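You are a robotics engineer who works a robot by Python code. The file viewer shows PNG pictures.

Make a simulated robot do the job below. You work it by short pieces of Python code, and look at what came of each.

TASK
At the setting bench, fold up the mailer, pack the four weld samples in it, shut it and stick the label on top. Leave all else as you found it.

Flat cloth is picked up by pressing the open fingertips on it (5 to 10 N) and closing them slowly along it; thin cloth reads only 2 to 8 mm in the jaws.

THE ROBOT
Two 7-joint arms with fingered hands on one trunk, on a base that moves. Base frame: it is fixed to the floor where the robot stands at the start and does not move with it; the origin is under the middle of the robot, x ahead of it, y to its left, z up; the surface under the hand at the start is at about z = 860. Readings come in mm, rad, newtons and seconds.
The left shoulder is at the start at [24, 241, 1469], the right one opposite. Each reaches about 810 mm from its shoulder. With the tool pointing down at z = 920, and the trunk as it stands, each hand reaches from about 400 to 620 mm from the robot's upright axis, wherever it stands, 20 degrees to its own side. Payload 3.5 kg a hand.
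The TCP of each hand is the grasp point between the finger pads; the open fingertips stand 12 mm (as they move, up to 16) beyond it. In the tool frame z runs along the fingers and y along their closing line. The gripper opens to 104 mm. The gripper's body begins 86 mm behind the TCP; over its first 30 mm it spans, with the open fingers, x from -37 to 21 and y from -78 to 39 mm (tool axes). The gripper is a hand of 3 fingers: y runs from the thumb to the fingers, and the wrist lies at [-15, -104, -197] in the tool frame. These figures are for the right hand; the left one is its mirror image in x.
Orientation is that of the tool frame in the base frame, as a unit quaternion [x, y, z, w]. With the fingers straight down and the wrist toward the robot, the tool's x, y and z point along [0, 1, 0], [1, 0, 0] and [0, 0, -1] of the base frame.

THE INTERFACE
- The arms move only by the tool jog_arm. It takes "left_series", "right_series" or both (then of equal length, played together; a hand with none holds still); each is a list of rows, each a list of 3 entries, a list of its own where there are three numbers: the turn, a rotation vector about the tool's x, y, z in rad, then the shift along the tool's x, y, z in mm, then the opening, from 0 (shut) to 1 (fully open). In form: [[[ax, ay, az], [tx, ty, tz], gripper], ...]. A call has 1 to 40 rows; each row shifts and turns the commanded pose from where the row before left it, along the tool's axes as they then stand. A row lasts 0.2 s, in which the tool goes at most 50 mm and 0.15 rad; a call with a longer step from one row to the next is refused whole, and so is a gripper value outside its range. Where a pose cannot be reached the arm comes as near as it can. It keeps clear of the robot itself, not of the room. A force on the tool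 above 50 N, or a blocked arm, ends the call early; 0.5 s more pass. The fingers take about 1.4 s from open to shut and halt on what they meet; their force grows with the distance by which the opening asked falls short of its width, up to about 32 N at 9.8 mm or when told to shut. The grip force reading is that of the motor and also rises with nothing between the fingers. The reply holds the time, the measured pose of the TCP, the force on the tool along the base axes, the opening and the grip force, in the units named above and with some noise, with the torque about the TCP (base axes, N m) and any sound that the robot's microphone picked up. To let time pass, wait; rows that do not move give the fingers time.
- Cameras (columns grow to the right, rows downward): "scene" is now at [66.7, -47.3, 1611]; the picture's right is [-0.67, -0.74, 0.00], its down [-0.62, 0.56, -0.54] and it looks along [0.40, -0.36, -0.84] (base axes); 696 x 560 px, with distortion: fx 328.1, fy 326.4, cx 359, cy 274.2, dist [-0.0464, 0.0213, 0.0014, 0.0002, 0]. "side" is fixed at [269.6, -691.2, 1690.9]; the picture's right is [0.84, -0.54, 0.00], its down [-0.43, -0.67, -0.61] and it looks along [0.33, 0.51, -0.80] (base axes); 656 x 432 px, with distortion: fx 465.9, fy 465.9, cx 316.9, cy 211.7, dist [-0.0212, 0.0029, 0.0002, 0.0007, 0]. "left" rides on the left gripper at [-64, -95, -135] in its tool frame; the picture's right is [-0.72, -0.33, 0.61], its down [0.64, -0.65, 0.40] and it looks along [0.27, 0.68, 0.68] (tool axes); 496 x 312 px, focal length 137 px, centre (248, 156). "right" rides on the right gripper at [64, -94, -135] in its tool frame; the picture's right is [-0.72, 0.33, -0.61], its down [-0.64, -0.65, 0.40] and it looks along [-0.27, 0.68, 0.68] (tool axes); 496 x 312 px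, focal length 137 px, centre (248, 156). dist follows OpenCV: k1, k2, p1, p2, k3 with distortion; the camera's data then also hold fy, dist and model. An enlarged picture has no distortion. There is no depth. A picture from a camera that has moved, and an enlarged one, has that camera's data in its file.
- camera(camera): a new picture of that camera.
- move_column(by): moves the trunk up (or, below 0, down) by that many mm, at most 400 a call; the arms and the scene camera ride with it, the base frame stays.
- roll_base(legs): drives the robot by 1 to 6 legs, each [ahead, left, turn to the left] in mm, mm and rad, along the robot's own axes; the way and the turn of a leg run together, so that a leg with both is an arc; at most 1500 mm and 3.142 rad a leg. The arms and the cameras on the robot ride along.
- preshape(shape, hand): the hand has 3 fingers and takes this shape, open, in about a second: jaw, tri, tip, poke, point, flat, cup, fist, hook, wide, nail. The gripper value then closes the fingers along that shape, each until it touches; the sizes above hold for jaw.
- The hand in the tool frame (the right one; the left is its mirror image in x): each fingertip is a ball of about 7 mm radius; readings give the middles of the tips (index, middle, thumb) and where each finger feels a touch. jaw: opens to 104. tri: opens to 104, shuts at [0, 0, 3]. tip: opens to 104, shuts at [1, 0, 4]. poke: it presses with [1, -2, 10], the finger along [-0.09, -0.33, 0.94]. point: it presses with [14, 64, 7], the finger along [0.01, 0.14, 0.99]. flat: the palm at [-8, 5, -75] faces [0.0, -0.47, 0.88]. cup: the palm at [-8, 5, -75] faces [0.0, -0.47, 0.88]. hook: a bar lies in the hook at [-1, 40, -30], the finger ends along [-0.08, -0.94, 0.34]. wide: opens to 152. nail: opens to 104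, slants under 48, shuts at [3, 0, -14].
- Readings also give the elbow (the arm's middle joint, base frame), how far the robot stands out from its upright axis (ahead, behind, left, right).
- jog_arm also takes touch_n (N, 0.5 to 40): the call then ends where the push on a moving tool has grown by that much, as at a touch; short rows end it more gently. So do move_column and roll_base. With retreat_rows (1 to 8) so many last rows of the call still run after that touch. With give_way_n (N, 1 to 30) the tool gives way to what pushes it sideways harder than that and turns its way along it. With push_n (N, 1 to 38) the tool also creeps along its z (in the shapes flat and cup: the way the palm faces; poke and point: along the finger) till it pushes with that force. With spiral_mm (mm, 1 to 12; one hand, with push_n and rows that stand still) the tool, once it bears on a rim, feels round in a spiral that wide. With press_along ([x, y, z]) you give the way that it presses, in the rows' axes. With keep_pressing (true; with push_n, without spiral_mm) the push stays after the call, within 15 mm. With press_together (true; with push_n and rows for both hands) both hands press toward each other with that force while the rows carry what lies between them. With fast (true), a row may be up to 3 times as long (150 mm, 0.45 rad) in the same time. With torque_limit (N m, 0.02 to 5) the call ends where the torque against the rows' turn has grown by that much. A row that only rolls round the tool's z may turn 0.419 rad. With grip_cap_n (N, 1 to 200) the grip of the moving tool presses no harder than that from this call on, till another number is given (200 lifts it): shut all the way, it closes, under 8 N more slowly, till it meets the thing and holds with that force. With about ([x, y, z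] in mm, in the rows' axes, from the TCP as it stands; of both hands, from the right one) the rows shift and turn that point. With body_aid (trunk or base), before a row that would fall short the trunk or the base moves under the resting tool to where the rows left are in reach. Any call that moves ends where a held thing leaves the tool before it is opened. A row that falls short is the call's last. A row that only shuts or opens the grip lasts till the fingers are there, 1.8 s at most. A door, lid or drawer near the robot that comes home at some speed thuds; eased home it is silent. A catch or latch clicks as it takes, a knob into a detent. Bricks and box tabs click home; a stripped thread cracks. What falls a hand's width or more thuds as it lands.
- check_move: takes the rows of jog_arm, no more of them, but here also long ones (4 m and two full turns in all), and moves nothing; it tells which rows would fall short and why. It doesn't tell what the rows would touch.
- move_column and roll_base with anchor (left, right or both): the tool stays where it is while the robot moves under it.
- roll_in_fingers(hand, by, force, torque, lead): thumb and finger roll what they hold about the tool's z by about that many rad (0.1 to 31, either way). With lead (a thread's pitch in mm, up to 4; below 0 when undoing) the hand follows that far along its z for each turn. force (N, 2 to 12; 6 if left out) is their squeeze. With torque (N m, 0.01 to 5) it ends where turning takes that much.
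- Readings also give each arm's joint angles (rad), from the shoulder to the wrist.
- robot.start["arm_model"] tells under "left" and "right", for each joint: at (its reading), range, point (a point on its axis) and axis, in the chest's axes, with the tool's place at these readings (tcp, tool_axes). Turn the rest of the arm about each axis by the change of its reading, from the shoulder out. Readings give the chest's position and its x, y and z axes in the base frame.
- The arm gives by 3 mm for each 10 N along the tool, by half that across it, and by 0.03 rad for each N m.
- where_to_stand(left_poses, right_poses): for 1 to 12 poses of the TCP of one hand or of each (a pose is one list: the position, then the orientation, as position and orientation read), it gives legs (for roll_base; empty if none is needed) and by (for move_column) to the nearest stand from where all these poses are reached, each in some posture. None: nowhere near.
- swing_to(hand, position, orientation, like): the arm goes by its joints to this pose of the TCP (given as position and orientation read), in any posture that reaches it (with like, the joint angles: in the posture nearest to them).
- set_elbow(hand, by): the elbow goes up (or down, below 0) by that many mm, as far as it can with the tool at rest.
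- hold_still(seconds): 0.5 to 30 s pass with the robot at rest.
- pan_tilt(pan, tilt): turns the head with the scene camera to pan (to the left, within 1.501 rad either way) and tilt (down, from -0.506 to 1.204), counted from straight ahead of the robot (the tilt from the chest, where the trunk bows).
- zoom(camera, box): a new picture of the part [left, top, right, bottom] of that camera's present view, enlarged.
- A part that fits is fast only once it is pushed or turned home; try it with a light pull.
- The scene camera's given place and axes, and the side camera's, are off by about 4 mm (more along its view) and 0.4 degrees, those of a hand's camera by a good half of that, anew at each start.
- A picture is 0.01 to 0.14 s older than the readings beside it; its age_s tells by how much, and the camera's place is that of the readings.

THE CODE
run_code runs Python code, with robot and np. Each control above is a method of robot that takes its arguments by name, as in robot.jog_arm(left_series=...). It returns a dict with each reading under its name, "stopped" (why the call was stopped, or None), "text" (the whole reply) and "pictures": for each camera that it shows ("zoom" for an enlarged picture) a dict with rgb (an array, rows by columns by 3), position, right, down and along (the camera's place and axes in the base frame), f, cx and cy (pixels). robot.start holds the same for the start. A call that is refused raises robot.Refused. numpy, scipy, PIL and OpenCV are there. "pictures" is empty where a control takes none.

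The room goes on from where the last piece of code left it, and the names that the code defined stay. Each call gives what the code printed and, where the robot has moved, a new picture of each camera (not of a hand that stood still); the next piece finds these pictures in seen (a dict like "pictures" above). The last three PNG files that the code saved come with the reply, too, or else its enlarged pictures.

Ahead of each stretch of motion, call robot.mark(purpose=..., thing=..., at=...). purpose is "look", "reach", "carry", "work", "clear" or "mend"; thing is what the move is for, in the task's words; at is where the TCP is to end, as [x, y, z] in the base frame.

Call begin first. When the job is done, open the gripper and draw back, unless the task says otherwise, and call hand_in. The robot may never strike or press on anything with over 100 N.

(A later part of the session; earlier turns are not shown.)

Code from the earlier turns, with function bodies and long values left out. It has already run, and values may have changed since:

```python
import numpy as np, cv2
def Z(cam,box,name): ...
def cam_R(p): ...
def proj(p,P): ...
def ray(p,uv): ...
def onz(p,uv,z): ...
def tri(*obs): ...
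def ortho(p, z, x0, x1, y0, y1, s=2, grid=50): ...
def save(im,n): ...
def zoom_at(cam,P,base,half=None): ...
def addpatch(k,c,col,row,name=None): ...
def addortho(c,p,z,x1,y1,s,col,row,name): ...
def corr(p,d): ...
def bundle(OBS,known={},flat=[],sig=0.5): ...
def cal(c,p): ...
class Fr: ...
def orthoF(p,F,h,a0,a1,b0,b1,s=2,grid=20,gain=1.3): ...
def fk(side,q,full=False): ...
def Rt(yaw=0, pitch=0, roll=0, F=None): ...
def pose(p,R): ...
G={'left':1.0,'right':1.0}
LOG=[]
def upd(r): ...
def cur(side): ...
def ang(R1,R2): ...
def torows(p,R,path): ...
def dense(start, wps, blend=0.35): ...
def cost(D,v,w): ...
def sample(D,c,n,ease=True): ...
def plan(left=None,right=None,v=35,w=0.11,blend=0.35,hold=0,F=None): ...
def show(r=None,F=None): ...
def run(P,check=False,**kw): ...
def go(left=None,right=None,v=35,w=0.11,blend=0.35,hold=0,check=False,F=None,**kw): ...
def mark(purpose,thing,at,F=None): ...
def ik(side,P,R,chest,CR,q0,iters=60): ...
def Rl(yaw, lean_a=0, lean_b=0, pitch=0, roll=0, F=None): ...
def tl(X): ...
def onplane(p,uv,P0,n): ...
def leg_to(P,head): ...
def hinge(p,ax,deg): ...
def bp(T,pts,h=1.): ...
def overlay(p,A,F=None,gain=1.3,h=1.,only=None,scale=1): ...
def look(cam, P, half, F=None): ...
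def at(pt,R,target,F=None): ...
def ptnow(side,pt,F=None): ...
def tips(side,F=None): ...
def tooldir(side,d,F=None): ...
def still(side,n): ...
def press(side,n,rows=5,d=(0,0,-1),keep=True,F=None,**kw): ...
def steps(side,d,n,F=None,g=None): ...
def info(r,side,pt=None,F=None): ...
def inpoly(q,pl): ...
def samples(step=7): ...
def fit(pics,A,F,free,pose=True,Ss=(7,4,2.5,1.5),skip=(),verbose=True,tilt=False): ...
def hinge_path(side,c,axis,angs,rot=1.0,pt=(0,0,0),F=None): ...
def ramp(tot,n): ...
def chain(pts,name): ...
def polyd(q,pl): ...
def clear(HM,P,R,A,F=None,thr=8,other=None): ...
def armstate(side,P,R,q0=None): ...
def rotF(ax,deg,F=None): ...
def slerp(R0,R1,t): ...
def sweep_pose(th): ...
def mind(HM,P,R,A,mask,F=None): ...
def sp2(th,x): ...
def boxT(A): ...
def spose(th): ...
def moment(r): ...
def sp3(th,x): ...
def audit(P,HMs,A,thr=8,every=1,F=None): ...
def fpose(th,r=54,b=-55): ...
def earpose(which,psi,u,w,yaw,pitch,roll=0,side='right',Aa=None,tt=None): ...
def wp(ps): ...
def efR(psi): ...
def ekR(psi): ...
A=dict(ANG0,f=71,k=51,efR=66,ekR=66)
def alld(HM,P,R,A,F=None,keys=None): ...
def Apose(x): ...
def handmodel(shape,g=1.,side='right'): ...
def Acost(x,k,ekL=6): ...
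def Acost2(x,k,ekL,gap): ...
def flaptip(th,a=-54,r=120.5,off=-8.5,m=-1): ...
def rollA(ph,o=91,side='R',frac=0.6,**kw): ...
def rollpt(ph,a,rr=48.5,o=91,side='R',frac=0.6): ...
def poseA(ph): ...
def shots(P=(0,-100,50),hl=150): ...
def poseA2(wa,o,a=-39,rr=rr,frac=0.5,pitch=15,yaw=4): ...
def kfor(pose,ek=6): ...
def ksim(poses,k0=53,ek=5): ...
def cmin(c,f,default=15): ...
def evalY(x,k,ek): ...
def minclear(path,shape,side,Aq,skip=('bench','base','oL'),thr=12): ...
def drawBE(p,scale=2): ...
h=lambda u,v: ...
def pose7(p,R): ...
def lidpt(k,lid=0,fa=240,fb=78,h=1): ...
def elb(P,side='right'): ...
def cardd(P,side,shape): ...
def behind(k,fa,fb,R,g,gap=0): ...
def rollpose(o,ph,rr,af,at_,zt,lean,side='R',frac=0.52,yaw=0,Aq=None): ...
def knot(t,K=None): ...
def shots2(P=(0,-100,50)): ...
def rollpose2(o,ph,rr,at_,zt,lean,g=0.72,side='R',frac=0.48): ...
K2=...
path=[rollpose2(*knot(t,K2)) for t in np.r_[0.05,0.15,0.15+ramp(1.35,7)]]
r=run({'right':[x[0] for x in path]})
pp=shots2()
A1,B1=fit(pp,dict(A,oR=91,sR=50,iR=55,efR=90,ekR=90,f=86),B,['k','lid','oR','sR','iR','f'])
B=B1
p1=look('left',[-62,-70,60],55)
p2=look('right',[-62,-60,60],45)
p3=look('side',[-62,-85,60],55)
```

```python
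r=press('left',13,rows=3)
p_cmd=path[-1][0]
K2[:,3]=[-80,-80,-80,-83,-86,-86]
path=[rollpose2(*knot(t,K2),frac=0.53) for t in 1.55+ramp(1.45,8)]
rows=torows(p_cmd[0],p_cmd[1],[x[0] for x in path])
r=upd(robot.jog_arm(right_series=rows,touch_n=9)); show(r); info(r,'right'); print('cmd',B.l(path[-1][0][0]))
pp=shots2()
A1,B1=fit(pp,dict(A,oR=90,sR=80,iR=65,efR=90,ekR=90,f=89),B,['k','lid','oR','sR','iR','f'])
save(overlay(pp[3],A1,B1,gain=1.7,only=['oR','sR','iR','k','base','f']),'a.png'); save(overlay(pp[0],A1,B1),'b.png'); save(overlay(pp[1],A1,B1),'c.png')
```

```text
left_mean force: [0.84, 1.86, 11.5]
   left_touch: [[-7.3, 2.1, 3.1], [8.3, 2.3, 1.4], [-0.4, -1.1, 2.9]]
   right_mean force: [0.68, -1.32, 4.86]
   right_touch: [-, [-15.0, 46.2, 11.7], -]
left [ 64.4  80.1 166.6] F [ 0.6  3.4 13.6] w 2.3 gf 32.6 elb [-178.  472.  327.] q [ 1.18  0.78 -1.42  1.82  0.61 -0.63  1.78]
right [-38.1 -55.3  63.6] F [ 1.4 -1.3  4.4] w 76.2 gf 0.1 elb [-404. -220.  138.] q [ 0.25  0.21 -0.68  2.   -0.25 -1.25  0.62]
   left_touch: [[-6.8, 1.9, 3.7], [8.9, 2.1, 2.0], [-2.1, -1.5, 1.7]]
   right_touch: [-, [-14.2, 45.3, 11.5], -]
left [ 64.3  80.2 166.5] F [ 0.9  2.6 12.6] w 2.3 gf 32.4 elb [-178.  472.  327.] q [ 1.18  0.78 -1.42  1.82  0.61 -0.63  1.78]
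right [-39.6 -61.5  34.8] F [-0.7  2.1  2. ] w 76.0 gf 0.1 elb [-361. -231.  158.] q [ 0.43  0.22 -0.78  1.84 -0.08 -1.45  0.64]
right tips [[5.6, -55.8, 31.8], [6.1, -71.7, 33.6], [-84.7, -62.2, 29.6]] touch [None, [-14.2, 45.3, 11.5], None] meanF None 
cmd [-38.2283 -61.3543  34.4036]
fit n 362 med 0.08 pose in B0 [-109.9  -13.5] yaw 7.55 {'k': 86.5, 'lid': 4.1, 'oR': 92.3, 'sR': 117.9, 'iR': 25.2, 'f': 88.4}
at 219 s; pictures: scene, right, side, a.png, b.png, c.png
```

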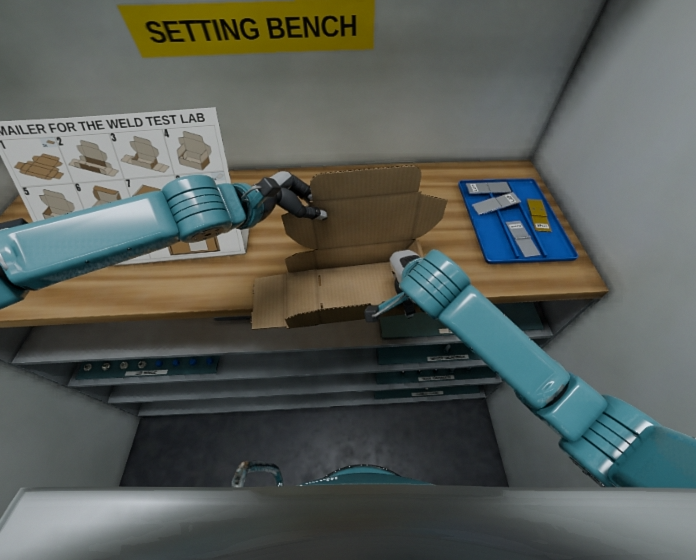

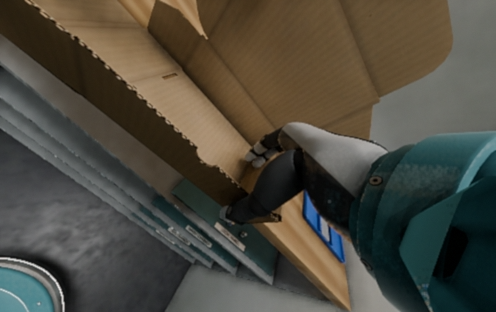

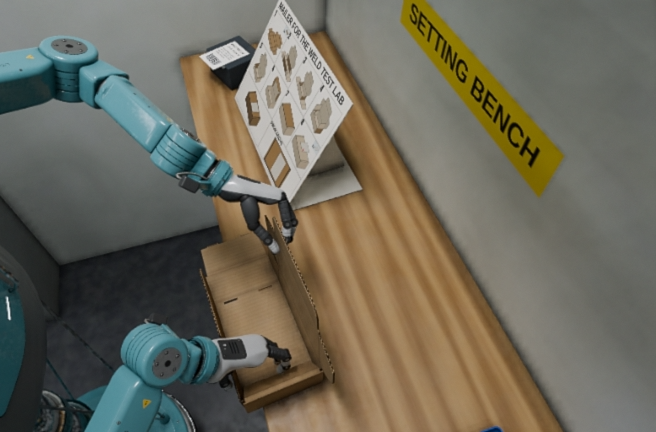

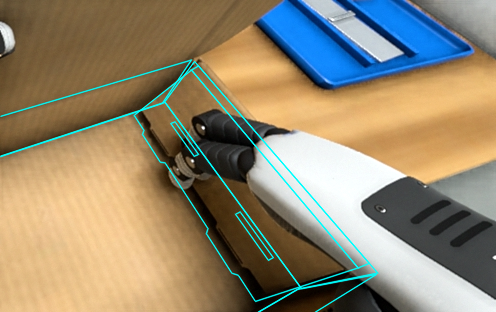

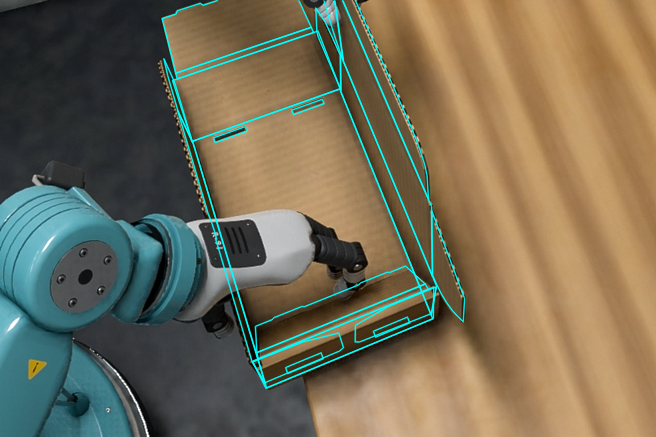

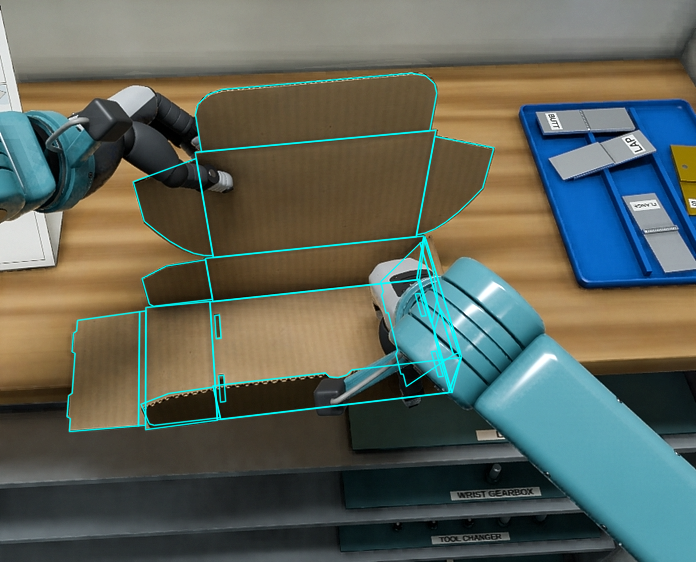

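```python
B=B1
p_cmd=path[-1][0]
path=[rollpose2(*knot(t,K2),frac=0.53) for t in 3+ramp(2,7)]
pth=[x[0] for x in path]; pth+=[(pth[-1][0]+B.R@[0,-d,-0.3*d],pth[-1][1],pth[-1][2]) for d in(1.5,3)]
print([B.l(p+R@[-11,45,4]).round(1).tolist() for p,R,g in pth])
rows=torows(p_cmd[0],p_cmd[1],pth)
r=upd(robot.jog_arm(right_series=rows,touch_n=8)); show(r); info(r,'right'); print(r['text'].split('head pan')[-1])
pp=shots2((0,-100,30))
A1,B1=fit(pp,dict(A,oR=90,sR=90,iR=88,efR=90,ekR=90,f=86,k=86.5,lid=4),B,['k','lid','oR','f'])
save(overlay(pp[3],A1,B1,gain=1.7,only=['oR','sR','iR','k','base','f']),'a.png'); save(overlay(pp[0],A1,B1),'b.png')
p1=look('left',[0,-101,10],75); save(cv2.resize(np.clip(p1['rgb']*2.0,0,255).astype(np.uint8),None,fx=1.5,fy=1.5,interpolation=cv2.INTER_CUBIC),'c.png')
```

```text
[[6.3, -74.6, 30.7], [5.3, -78.5, 27.0], [4.3, -82.8, 23.6], [3.9, -86.3, 21.6], [3.9, -88.8, 20.7], [3.9, -91.3, 20.1], [3.9, -92.8, 19.8], [3.9, -94.3, 19.3], [3.9, -95.8, 18.9]]
STOPPED: stopped in row 9 (right hand): the force on the tool changed by as much as was asked; the commanded pose now lies on the row's line, as far along as the tool got
   left_touch: [[-6.1, 1.9, 3.0], [9.3, 1.4, 1.5], [-1.8, -1.2, 1.5]]
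   right_touch: [-, [-15.8, 45.3, 11.7], -]
left [ 65.2  77.3 166.4] F [ 0.7 -4.2 11.3] w 2.5 gf 31.9 elb [-175.  471.  326.] q [ 1.18  0.78 -1.42  1.82  0.6  -0.63  1.78]
right [-41.  -77.8  22.9] F [1.3 5.4 2.5] w 75.9 gf 0.0 elb [-360. -240.  155.] q [ 0.42  0.26 -0.8   1.83 -0.11 -1.43  0.62]
right tips [[4.1, -71.1, 19.9], [3.0, -89.0, 22.8], [-86.1, -80.1, 17.4]] touch [None, [-15.8, 45.3, 11.7], None] meanF None 
, tilt: [0.002, 0.949]
stopped in row 9 (right hand): the force on the tool changed by as much as was asked; the commanded pose now lies on the row's line, as far along as the tool got
fit n 327 med 0.04 pose in B0 [-110.9  -17.3] yaw 7.98 {'k': 85.8, 'lid': 4.4, 'oR': 92.8, 'f': 88.6}
at 222 s; pictures: scene, right, left, side, a.png, b.png, c.png
```

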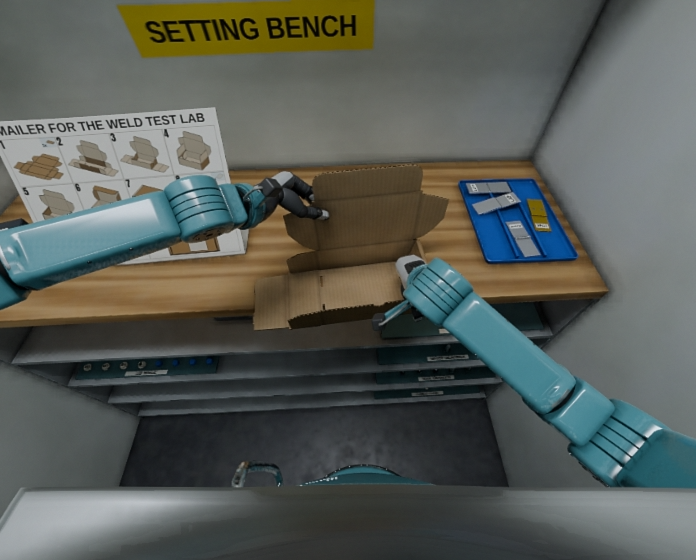

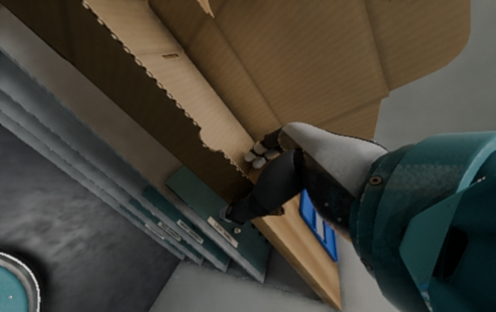

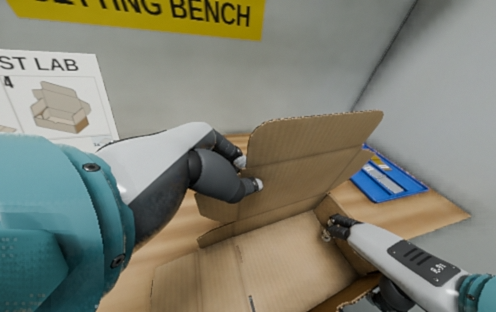

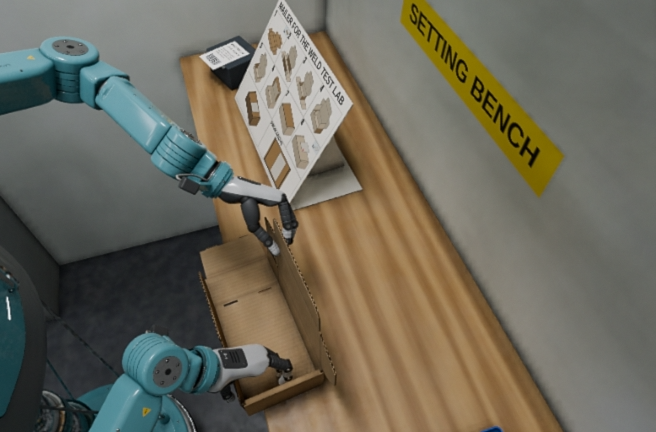

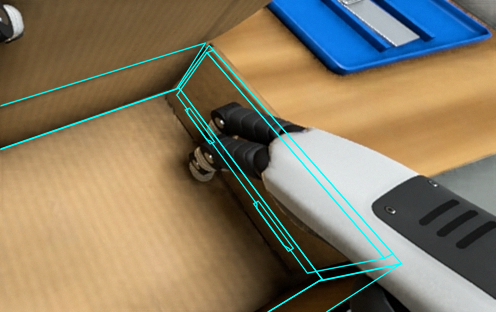

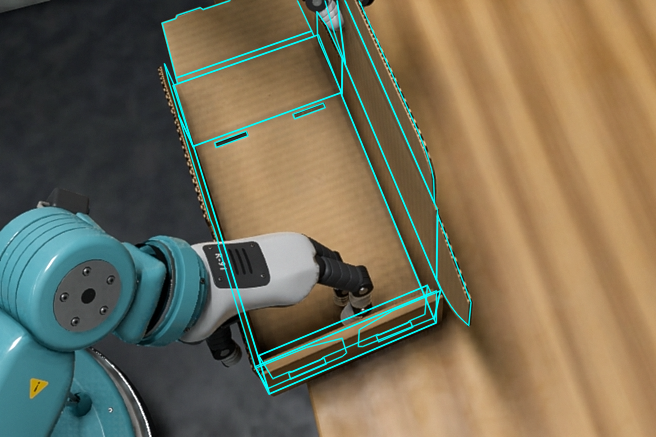

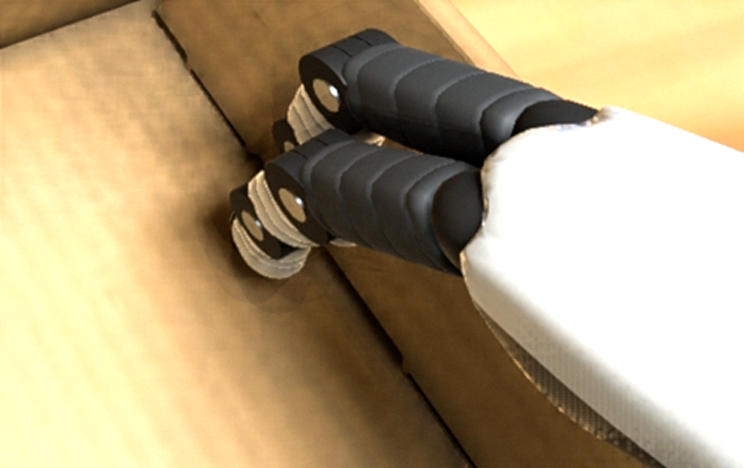

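```python
B=B1
A2,B2=fit(pp+[p1],dict(A,oR=90,sR=105,iR=65,efR=90,ekR=90,f=86,k=85.8,lid=4.4),B,['oR','sR','iR','f'])
print(tips('right'))
save(overlay(p1,A2,B2,gain=1.9,only=['sR','iR','base'],scale=1.5),'a.png')
A.update(oR=90,sR=105,iR=65,f=86,k=85.8,lid=4.4)
def pinchpose(yaw,g,af,bf,zf,lean=0,pitch=0,side='R'):
    m=-1 if side=='R' else 1; sx=-m; y=7.5+52*g; R=Rl(-m*yaw,0,-m*lean,pitch); Rb=B.R.T@R
    balls=np.array([[6*sx,y,3.5],[-11*sx,y,4.]])@Rb.T; j=np.argmax(balls[:,1]*m)
    pos=np.array([af-balls[:,0].mean(),m*bf-balls[j,1],zf-balls[j,2]]); return (B.w(pos),R,g)
b0=-tips('right')[1][1]; print(b0)
#      yaw  g    af  bf   zf lean pitch
K3=np.array([[0,.72,3,b0+1,22.5,10,2],[12,.72,-6,b0+1,22.5,7,0],[28,.70,-9,b0+1,22,3,0],[50,.48,-7,b0+1,21,0,0],[72,.28,-4,b0+1,20,0,0],[90,.2,-2,b0+1,20,0,0]])
P={'right':[pinchpose(*knot(t,K3)) for t in np.interp(ramp(90,15),K3[:,0],np.arange(6))]}
audit(P,{'left':'jaw','right':'jaw'},A,thr=6); print(elb(P).round(0).tolist()); run(P,check=True)
```

```text
fit n 358 med 0.05 pose in B0 [-110.8  -17.8] yaw 8.01 {'oR': 91.3, 'sR': 209.1, 'iR': -55.1, 'f': 88.6}
[[  5.1 -67.5  19.9]
 [  3.9 -85.4  22.8]
 [-85.1 -75.8  17.4]]
85.4
0  | r e0 el[-363, -244, 159] {'middle/iR': 1.4, 'middletip/iR': -0.7, 'thumb/f': 5.0}
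1  | r e0 el[-364, -261, 164] {'middle/iR': 1.5, 'middletip/iR': -0.7}
2  | r e0 el[-364, -278, 171] {'middle/iR': 1.6, 'middletip/iR': -0.8}
3  | r e0 el[-364, -293, 178] {'middle/iR': 1.9, 'middletip/iR': -0.7}
4  | r e0 el[-362, -306, 186] {'middle/iR': 2.1, 'middletip/iR': -0.8}
5  | r e0 el[-354, -314, 195] {'middle/iR': 2.6, 'middletip/iR': -0.7}
6  | r e0 el[-346, -320, 203] {'middle/iR': 2.8, 'middletip/iR': -1.0}
7  | r e0 el[-337, -322, 210] {'middle/iR': 2.0, 'middletip/iR': -0.9}
8  | r e0 el[-326, -321, 216] {'middle/iR': 2.3, 'middletip/iR': -1.0}
9  | r e0 el[-315, -317, 222] {'middle/iR': 2.5, 'middletip/iR': -1.1}
10  | r e0 el[-303, -311, 227] {'indextip/iR': 5.3, 'middle/iR': 2.7, 'middletip/iR': -1.3}
11  | r e0 el[-290, -304, 233] {'indextip/iR': 3.5, 'middle/iR': 2.9, 'middletip/iR': -1.3}
12  | r e0 el[-278, -296, 239] {'index/iR': 5.5, 'indextip/iR': 2.1, 'middle/iR': 3.5, 'middletip/iR': -0.9}
13  | r e0 el[-266, -286, 246] {'index/iR': 3.7, 'indextip/iR': 0.2, 'middle/iR': 3.5, 'middletip/iR': -1.0}
14  | r e0 el[-259, -279, 250] {'index/iR': 2.5, 'indextip/iR': -1.1, 'middle/iR': 3.4, 'middletip/iR': -1.2}
[[-314.0, -291.0, 159.0], [-313.0, -308.0, 164.0], [-312.0, -325.0, 171.0], [-311.0, -340.0, 178.0], [-308.0, -353.0, 186.0], [-300.0, -360.0, 195.0], [-291.0, -365.0, 203.0], [-282.0, -366.0, 210.0], [-271.0, -364.0, 216.0], [-260.0, -360.0, 222.0], [-248.0, -353.0, 227.0], [-237.0, -345.0, 233.0], [-226.0, -336.0, 239.0], [-214.0, -325.0, 246.0], [-207.0, -318.0, 250.0]]
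15 rows; every row is in reach
right fingertips at the last pose, as now bent (base frame): [[345.0, -427.0, 877.0], [363.0, -431.0, 877.0], [333.0, -516.0, 879.0]]
at 222 s; pictures: scene, side, a.png
```

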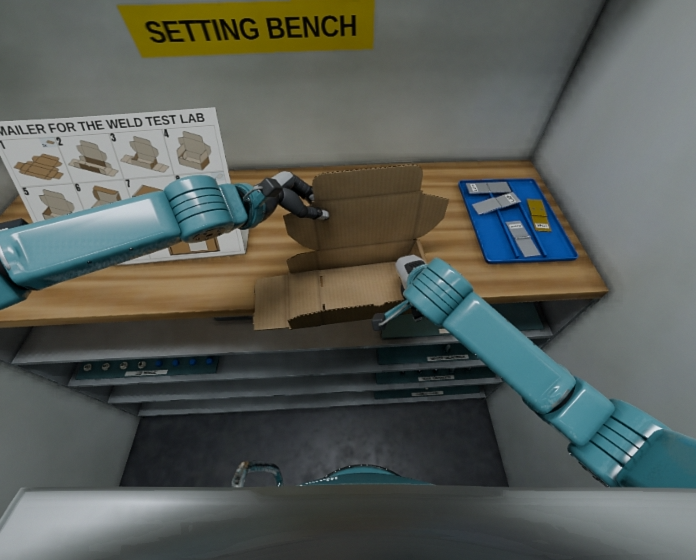

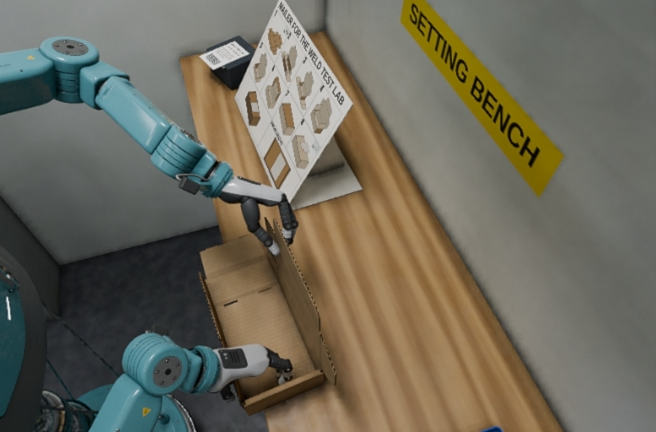

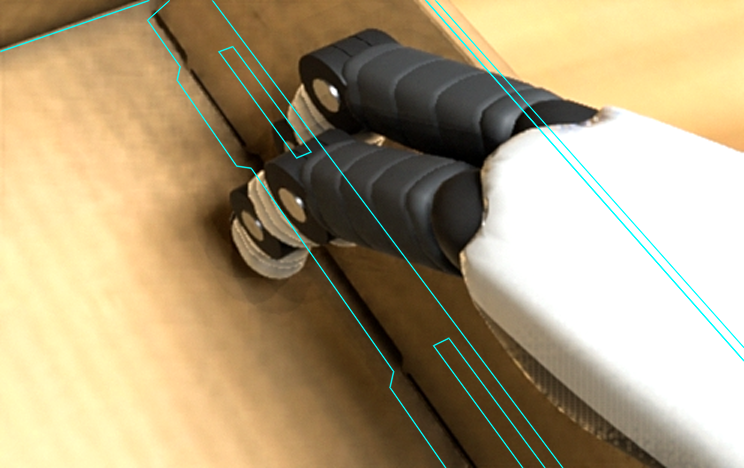

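```python
K3=np.array([[0,.72,3,b0,22.5,10,2],[12,.72,-6,b0,22.5,7,0],[28,.70,-9,b0,22,3,0],[50,.48,-7,b0,21,0,0],[72,.28,-4,b0,20,0,0],[90,.17,-2,b0,20,0,0]])
P={'right':[pinchpose(*knot(t,K3)) for t in np.interp(ramp(90,15),K3[:,0],np.arange(6))]}
pe,Re,_=P['right'][-1]
P['right']+=[(pe+B.R@[0,-1.5,0],Re,0.0),(pe+B.R@[0,-2.5,0],Re,0.0),(pe+B.R@[0,-2.5,0],Re,0.0),(pe+B.R@[0,-2.5,0],Re,0.0)]
mark('work','mailer (press the right tabs into their slots)',B.l(P['right'][-1][0]))
r=run(P); show(r); info(r,'right'); print(r['text'].split('head pan')[-1])
pp=shots2((0,-100,30))
A1,B1=fit(pp,dict(A,oR=90,sR=90,iR=90,efR=90,ekR=90,f=86),B,['k','lid','oR','f'])
p1=look('left',[0,-101,10],75); save(overlay(p1,A1,B1,gain=1.9,only=['iR','base'],scale=1.5),'a.png'); save(overlay(pp[0],A1,B1),'b.png')
```

```text
left_mean force: [0.64, 3.59, 13.01]
   left_touch: [[-7.2, 2.3, 2.8], [11.9, 1.9, 2.4], [-1.2, -0.5, 1.8]]
   right_mean force: [-4.44, -2.3, 0.45]
   right_touch: [[1.5, 4.9, 2.1], [-10.5, 6.7, 2.4], [0.8, -4.3, 1.5]]
left [ 68.   84.9 165.9] F [-0.2  2.8 13.4] w 2.1 gf 32.0 elb [-173.  477.  327.] q [ 1.18  0.78 -1.41  1.82  0.6  -0.63  1.78]
right [  -5.9 -108.5   21.9] F [-3.1 -2.9  0.6] w 11.8 gf 31.8 elb [-262. -280.  246.] q [ 0.9   0.36 -0.83  1.07  1.4  -1.36 -1.31]
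right tips [[-7.6, -99.4, 20.0], [4.9, -97.4, 20.1], [-7.0, -116.5, 20.3]] touch [[1.5, 4.9, 2.1], [-10.5, 6.7, 2.4], [0.8, -4.3, 1.5]] meanF [-3.95 -3.07  0.45] 
, tilt: [0.002, 0.949]
fit n 298 med 0.43 pose in B0 [-106.1  -15.6] yaw 10.37 {'k': 89.6, 'lid': 0.2, 'oR': 89.0, 'f': 89.5}
at 226 s; pictures: scene, right, left, side, a.png, b.png
```

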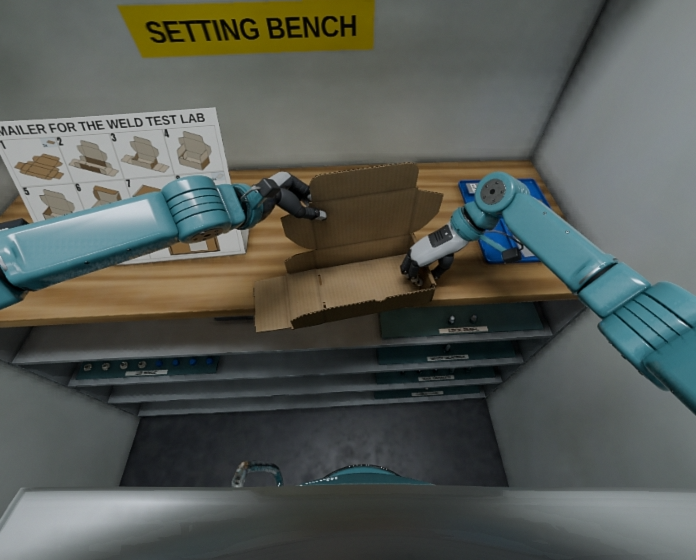

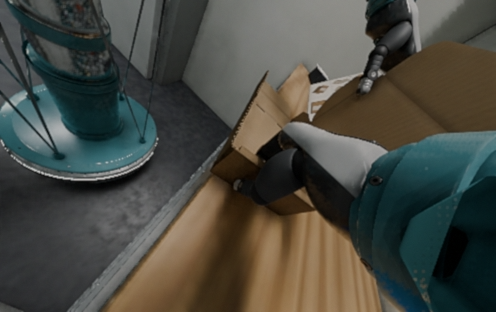

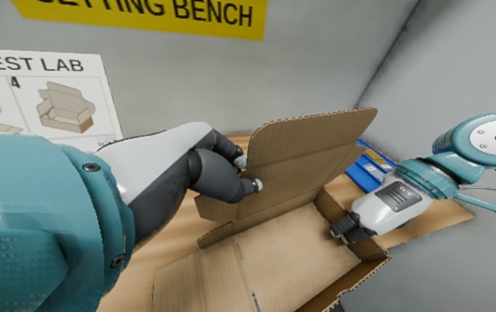

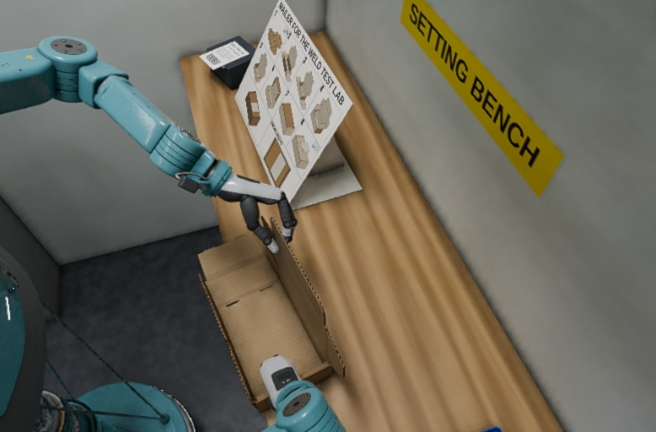

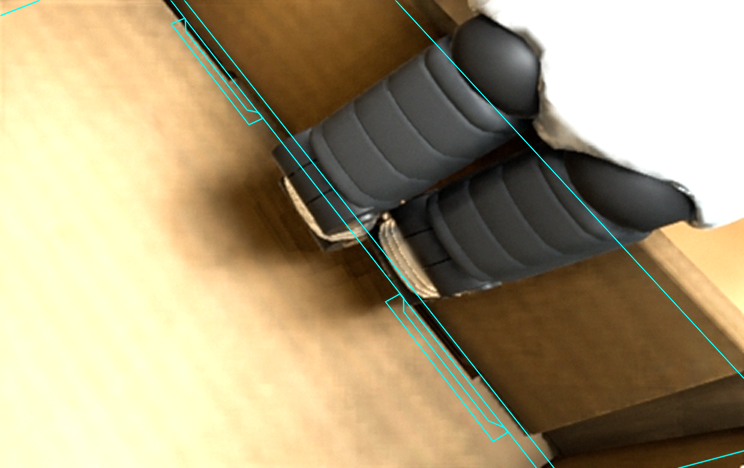

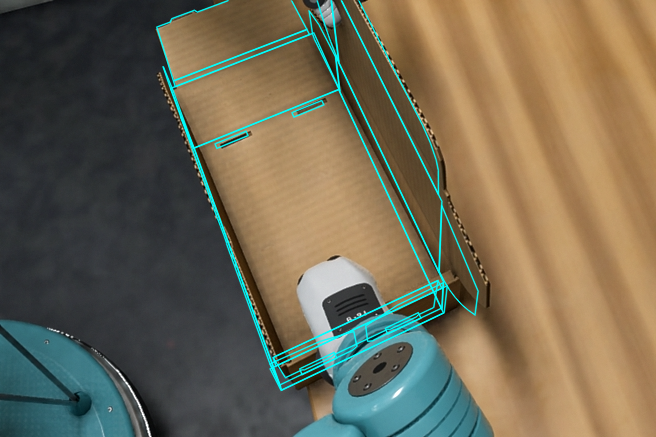

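```python
Bn=Fr(B1.w([5,0,0])[:2],B1.yaw+np.radians(2.5))
A2,B2=fit(pp,dict(A,oR=90,sR=90,iR=90,efR=90,ekR=90,f=86,k=87,lid=2),Bn,['k','lid','f'],Ss=(10,7,4,2.5,1.5))
A2,B2=fit(pp,A2,B2,['k','lid','f','oR','tr','tp','tz'])
print(tips('right',B2),B2.l(cur('left')[0]))
p1=look('left',[-35,-101,4],45,B2); p2=look('left',[35,-101,4],45,B2)
save(overlay(p1,A2,B2,gain=1.9,only=['iR','base'],scale=1.5),'a.png'); save(overlay(pp[0],A2,B2),'b.png'); save(overlay(pp[1],A2,B2),'c.png')
print([l for x in LOG[-6:] for l in x['text'].split('\n') if 'click' in l or 'sound' in l])
```

```text
fit n 346 med 0.13 pose in B0 [-100.5  -15.6] yaw 11.88 {'k': 86.5, 'lid': 6.2, 'f': 86.7}
fit n 358 med 0.11 pose in B0 [-100.8  -16.2] yaw 12.05 {'k': 87.8, 'lid': 6.6, 'f': 83.8, 'oR': 89.0, 'tr': -0.0, 'tp': -1.6, 'tz': 2.3}
[[ -24.7  -97.6   20. ]
 [ -12.1  -96.5   20.1]
 [ -25.3 -114.7   20.3]] [ 63.7366  80.9317 165.9   ]
[]
at 226 s; pictures: a.png, b.png, c.png
```

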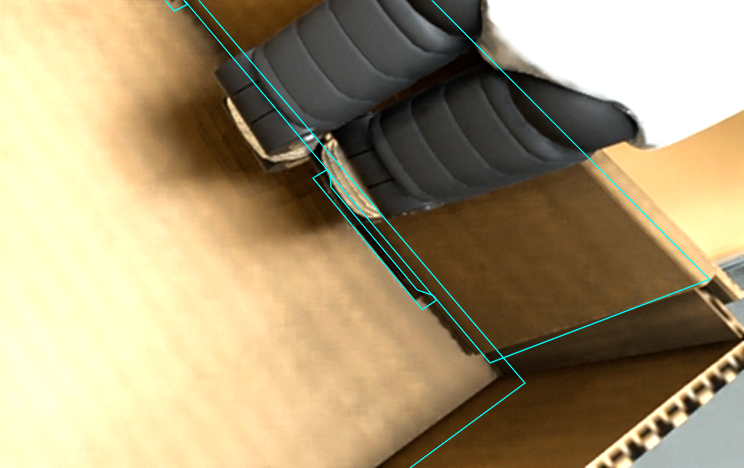

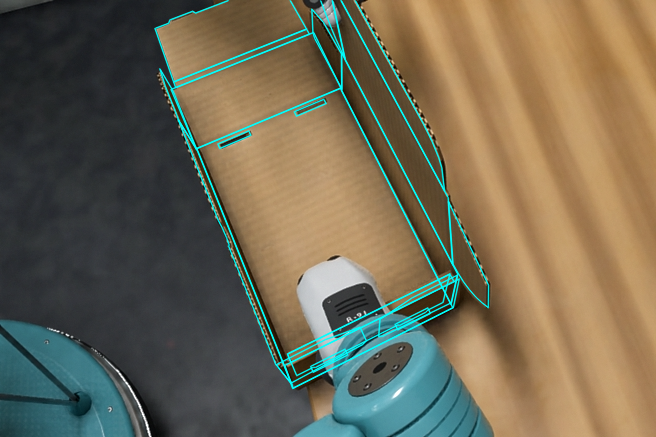

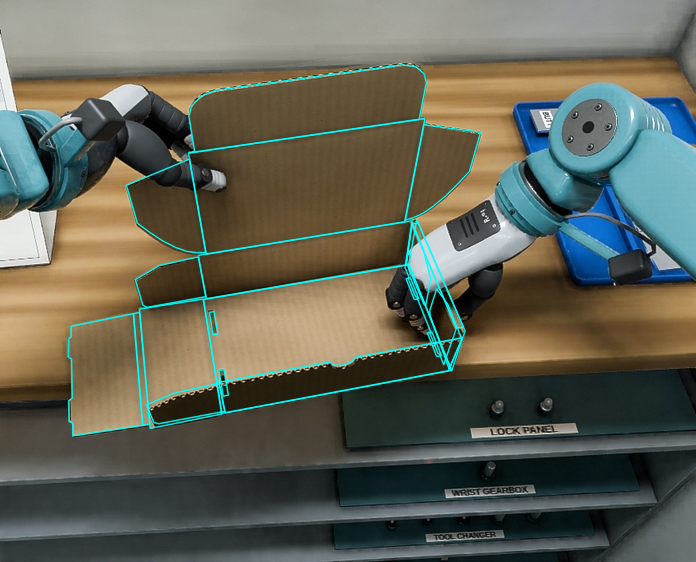

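```python
B=B2; A.update(oR=90,sR=90,iR=90,f=84,k=87,lid=6)
r=press('right',16,rows=6,keep=False); info(r,'right'); print(r['text'].split('head pan')[-1])
p1=look('left',[-35,-101,4],45); p2=look('left',[35,-101,4],45); p3=look('side',[20,-104,60],70)
for n,p in zip('abc',(p1,p2,p3)): save(cv2.resize(np.clip(p['rgb']*1.9,0,255).astype(np.uint8),None,fx=1.5,fy=1.5,interpolation=cv2.INTER_CUBIC),n+'.png')
```

```text
left_mean force: [1.19, 3.39, 12.72]
   left_touch: [[-6.8, 2.3, 2.9], [12.1, 1.8, 2.0], [-1.2, -0.4, 1.6]]
   right_mean force: [-7.26, -4.63, 13.55]
   right_touch: [[1.7, 4.6, 1.3], [-10.7, 6.7, 2.4], [1.1, -3.3, 0.9]]
left [ 63.   79.8 165.5] F [ 0.7  2.7 12.7] w 2.1 gf 31.7 elb [-149.  489.  327.] q [ 1.17  0.78 -1.41  1.82  0.6  -0.63  1.78]
right [ -23.9 -106.1   21.7] F [-6.4 -6.3 15.9] w 11.8 gf 32.2 elb [-292. -258.  245.] q [ 0.89  0.36 -0.83  1.06  1.4  -1.36 -1.32]
right tips [[-24.9, -96.9, 19.9], [-12.3, -95.8, 20.0], [-26.2, -114.6, 20.3]] touch [[1.7, 4.6, 1.3], [-10.7, 6.7, 2.4], [1.1, -3.3, 0.9]] meanF [-6.7  -5.4  13.55] 
, tilt: [0.002, 0.949]
at 228 s; pictures: scene, side, a.png, b.png, c.png
```

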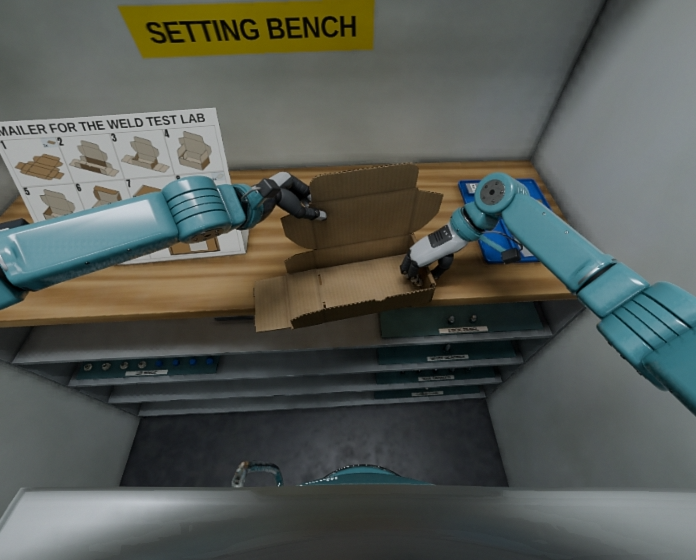

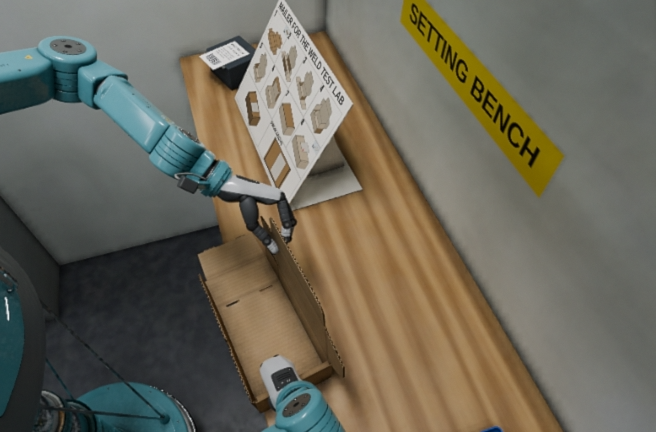

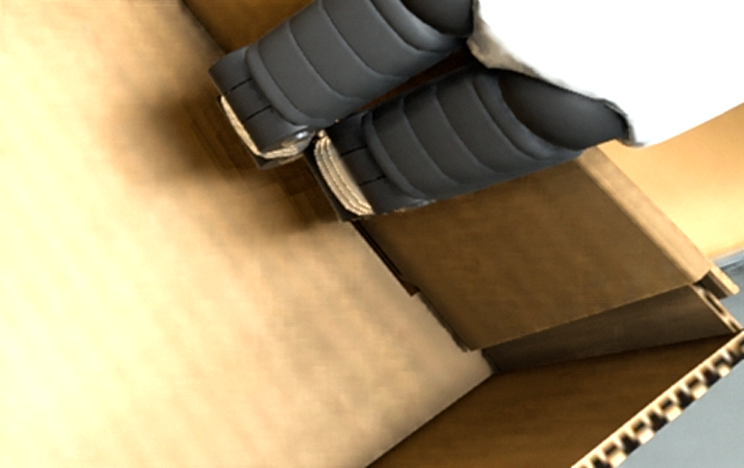

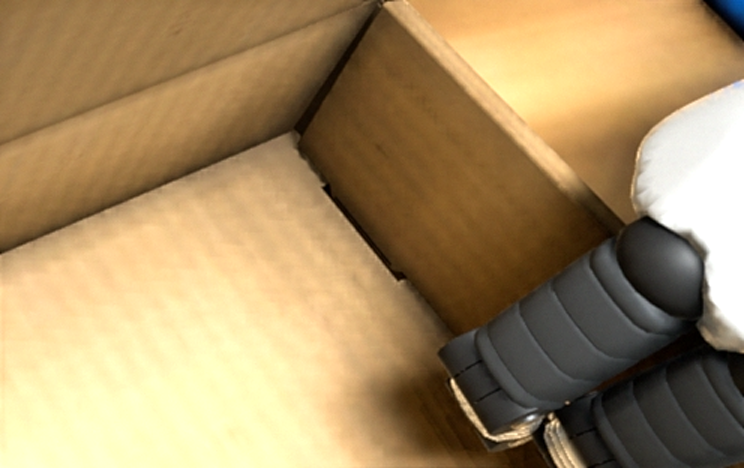

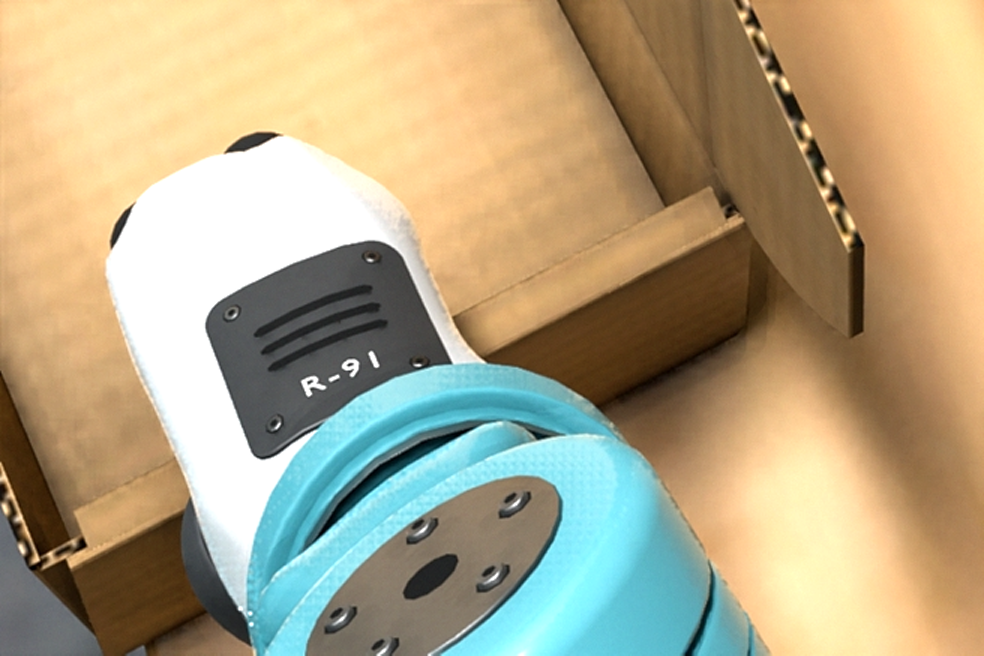

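```python
keys=set()
for x in LOG:
    for l in x['text'].split('\n'):
        keys.add(l.split(':')[0][:60])
print(keys)
r=upd(robot.jog_arm(right_series=steps('right',[0,0,3],1)+still('right',4),grip_cap_n=8)); show(r); info(r,'right'); print(r['text'].split('head pan')[-1])
p1=look('left',[-40,-101,4],30); p2=look('left',[35,-101,4],30)
for n,p in zip('ab',(p1,p2)): save(cv2.resize(np.clip(p['rgb']*1.9,0,255).astype(np.uint8),None,fx=2,fy=2,interpolation=cv2.INTER_CUBIC),n+'.png')
```

```text
{'left_joint angles', 'right_touch', 'right_grip_force', 'left_elbow', 'left_shape', 'right_still pressing with', 'right_orientation', 'right hand out of reach, approached as far as the arm can', 'stopped in row 4 (left hand)', 'right_wrist_force', 'left_fingertips', 'left_position', 'left_orientation', 'right_position', 'right_shape', 'stands out', "left joints allow a turn about the tool's z of", 'stopped in row 2 (left hand)', 'right_fingertips', 'right_joint angles', 'left_still pressing with', 'time_s', 'stopped in row 9 (right hand)', 'left_wrist_force', 'left_wrist_torque', 'right_mean force', 'right_wrist_torque', 'robot x, y, heading', "right joints allow a turn about the tool's z of", 'left_touch', 'right_gripper_width', 'right_elbow', 'trunk travel left (down, up)', 'left_gripper_width', 'chest axes', 'left_mean force', 'head pan, tilt', 'left_grip_force', 'chest position', 'stopped in row 14 (left hand)'}
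   left_mean force: [0.62, 3.0, 13.06]
   left_touch: [[-7.2, 3.3, 3.5], [11.8, 1.2, 1.4], [-1.7, -1.4, 2.3]]
   right_mean force: [-1.79, -2.53, 6.83]
   right_touch: [[4.6, 5.2, 2.9], [-12.3, 5.8, 3.0], [2.0, -4.1, 1.7]]
left [ 64.5  80.7 164.8] F [-1.2  3.  13.2] w 2.1 gf 31.6 elb [-146.  489.  326.] q [ 1.18  0.78 -1.41  1.82  0.6  -0.63  1.78]
right [ -22.2 -106.1   19.3] F [-0.6 -2.4  5.1] w 13.0 gf 7.7 elb [-289. -259.  244.] q [ 0.89  0.36 -0.83  1.06  1.39 -1.36 -1.32]
right tips [[-25.9, -95.3, 16.3], [-10.6, -95.3, 15.6], [-24.0, -115.1, 17.7]] touch [[4.6, 5.2, 2.9], [-12.3, 5.8, 3.0], [2.0, -4.1, 1.7]] meanF [-1.5  -2.71  6.83] 
, tilt: [0.002, 0.949]
at 229 s; pictures: scene, side, a.png, b.png
```

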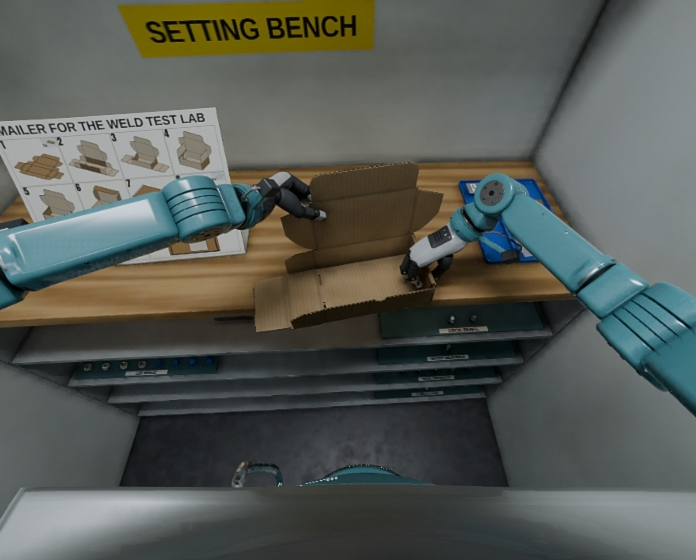

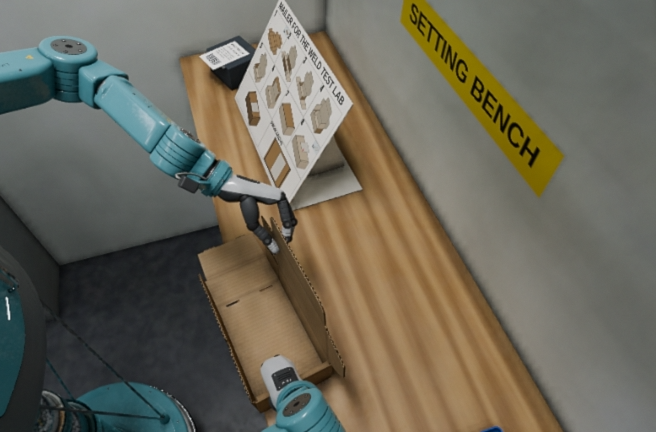

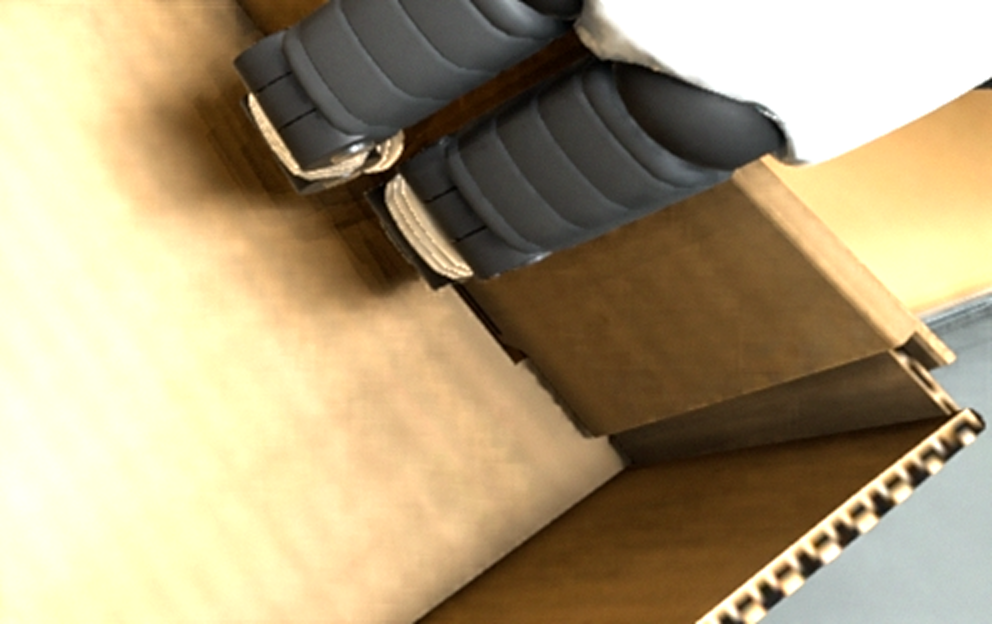

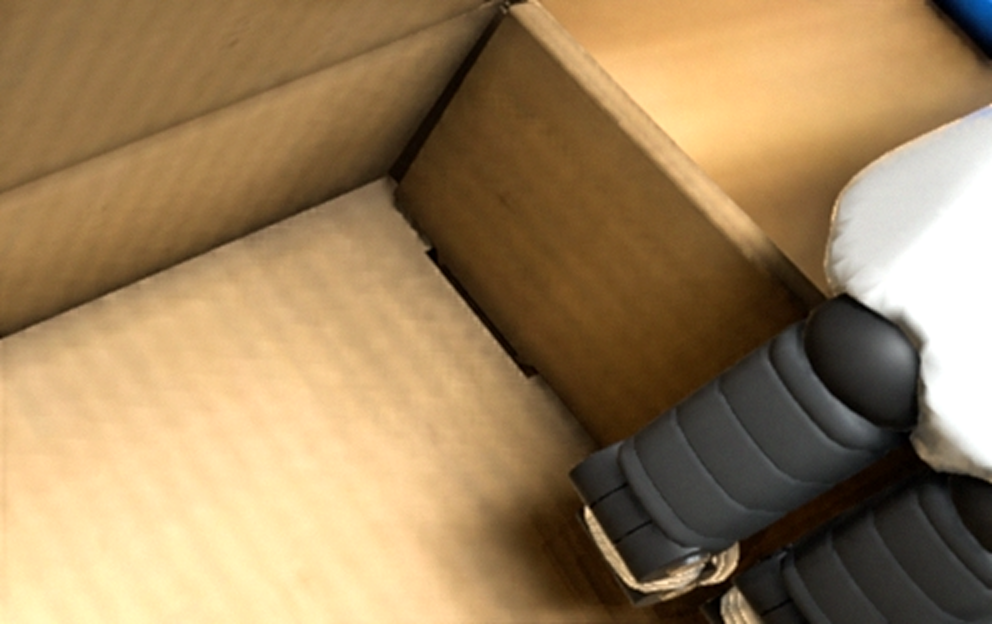

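```python
G['right']=0.21
r=upd(robot.jog_arm(right_series=steps('right',[0,1.5,4],1)+still('right',3),grip_cap_n=200)); show(r); info(r,'right'); print(r['text'].split('head pan')[-1])
p1=look('left',[-40,-101,4],30); p2=look('left',[35,-101,4],30)
for n,p in zip('ab',(p1,p2)): save(cv2.resize(np.clip(p['rgb']*1.9,0,255).astype(np.uint8),None,fx=2,fy=2,interpolation=cv2.INTER_CUBIC),n+'.png')
```

```text
left_mean force: [0.45, 2.94, 13.46]
   left_touch: [[-7.4, 1.5, 2.8], [10.9, 1.9, 1.8], [-0.7, -0.8, 1.8]]
   right_mean force: [-0.28, -0.08, 0.2]
left [ 64.9  80.7 164.7] F [ 0.5  3.5 12.8] w 2.4 gf 31.8 elb [-146.  489.  326.] q [ 1.18  0.78 -1.41  1.82  0.6  -0.63  1.78]
right [ -23.8 -103.3   18.4] F [-0.5 -0.4  0.7] w 21.8 gf 0.0 elb [-290. -256.  242.] q [ 0.89  0.35 -0.83  1.07  1.39 -1.36 -1.31]
right tips [[-27.5, -87.9, 15.0], [-10.4, -88.2, 15.3], [-26.7, -118.3, 16.5]] touch None meanF [-0.27 -0.11  0.2 ] 
, tilt: [0.002, 0.949]
at 231 s; pictures: scene, right, side, a.png, b.png
```

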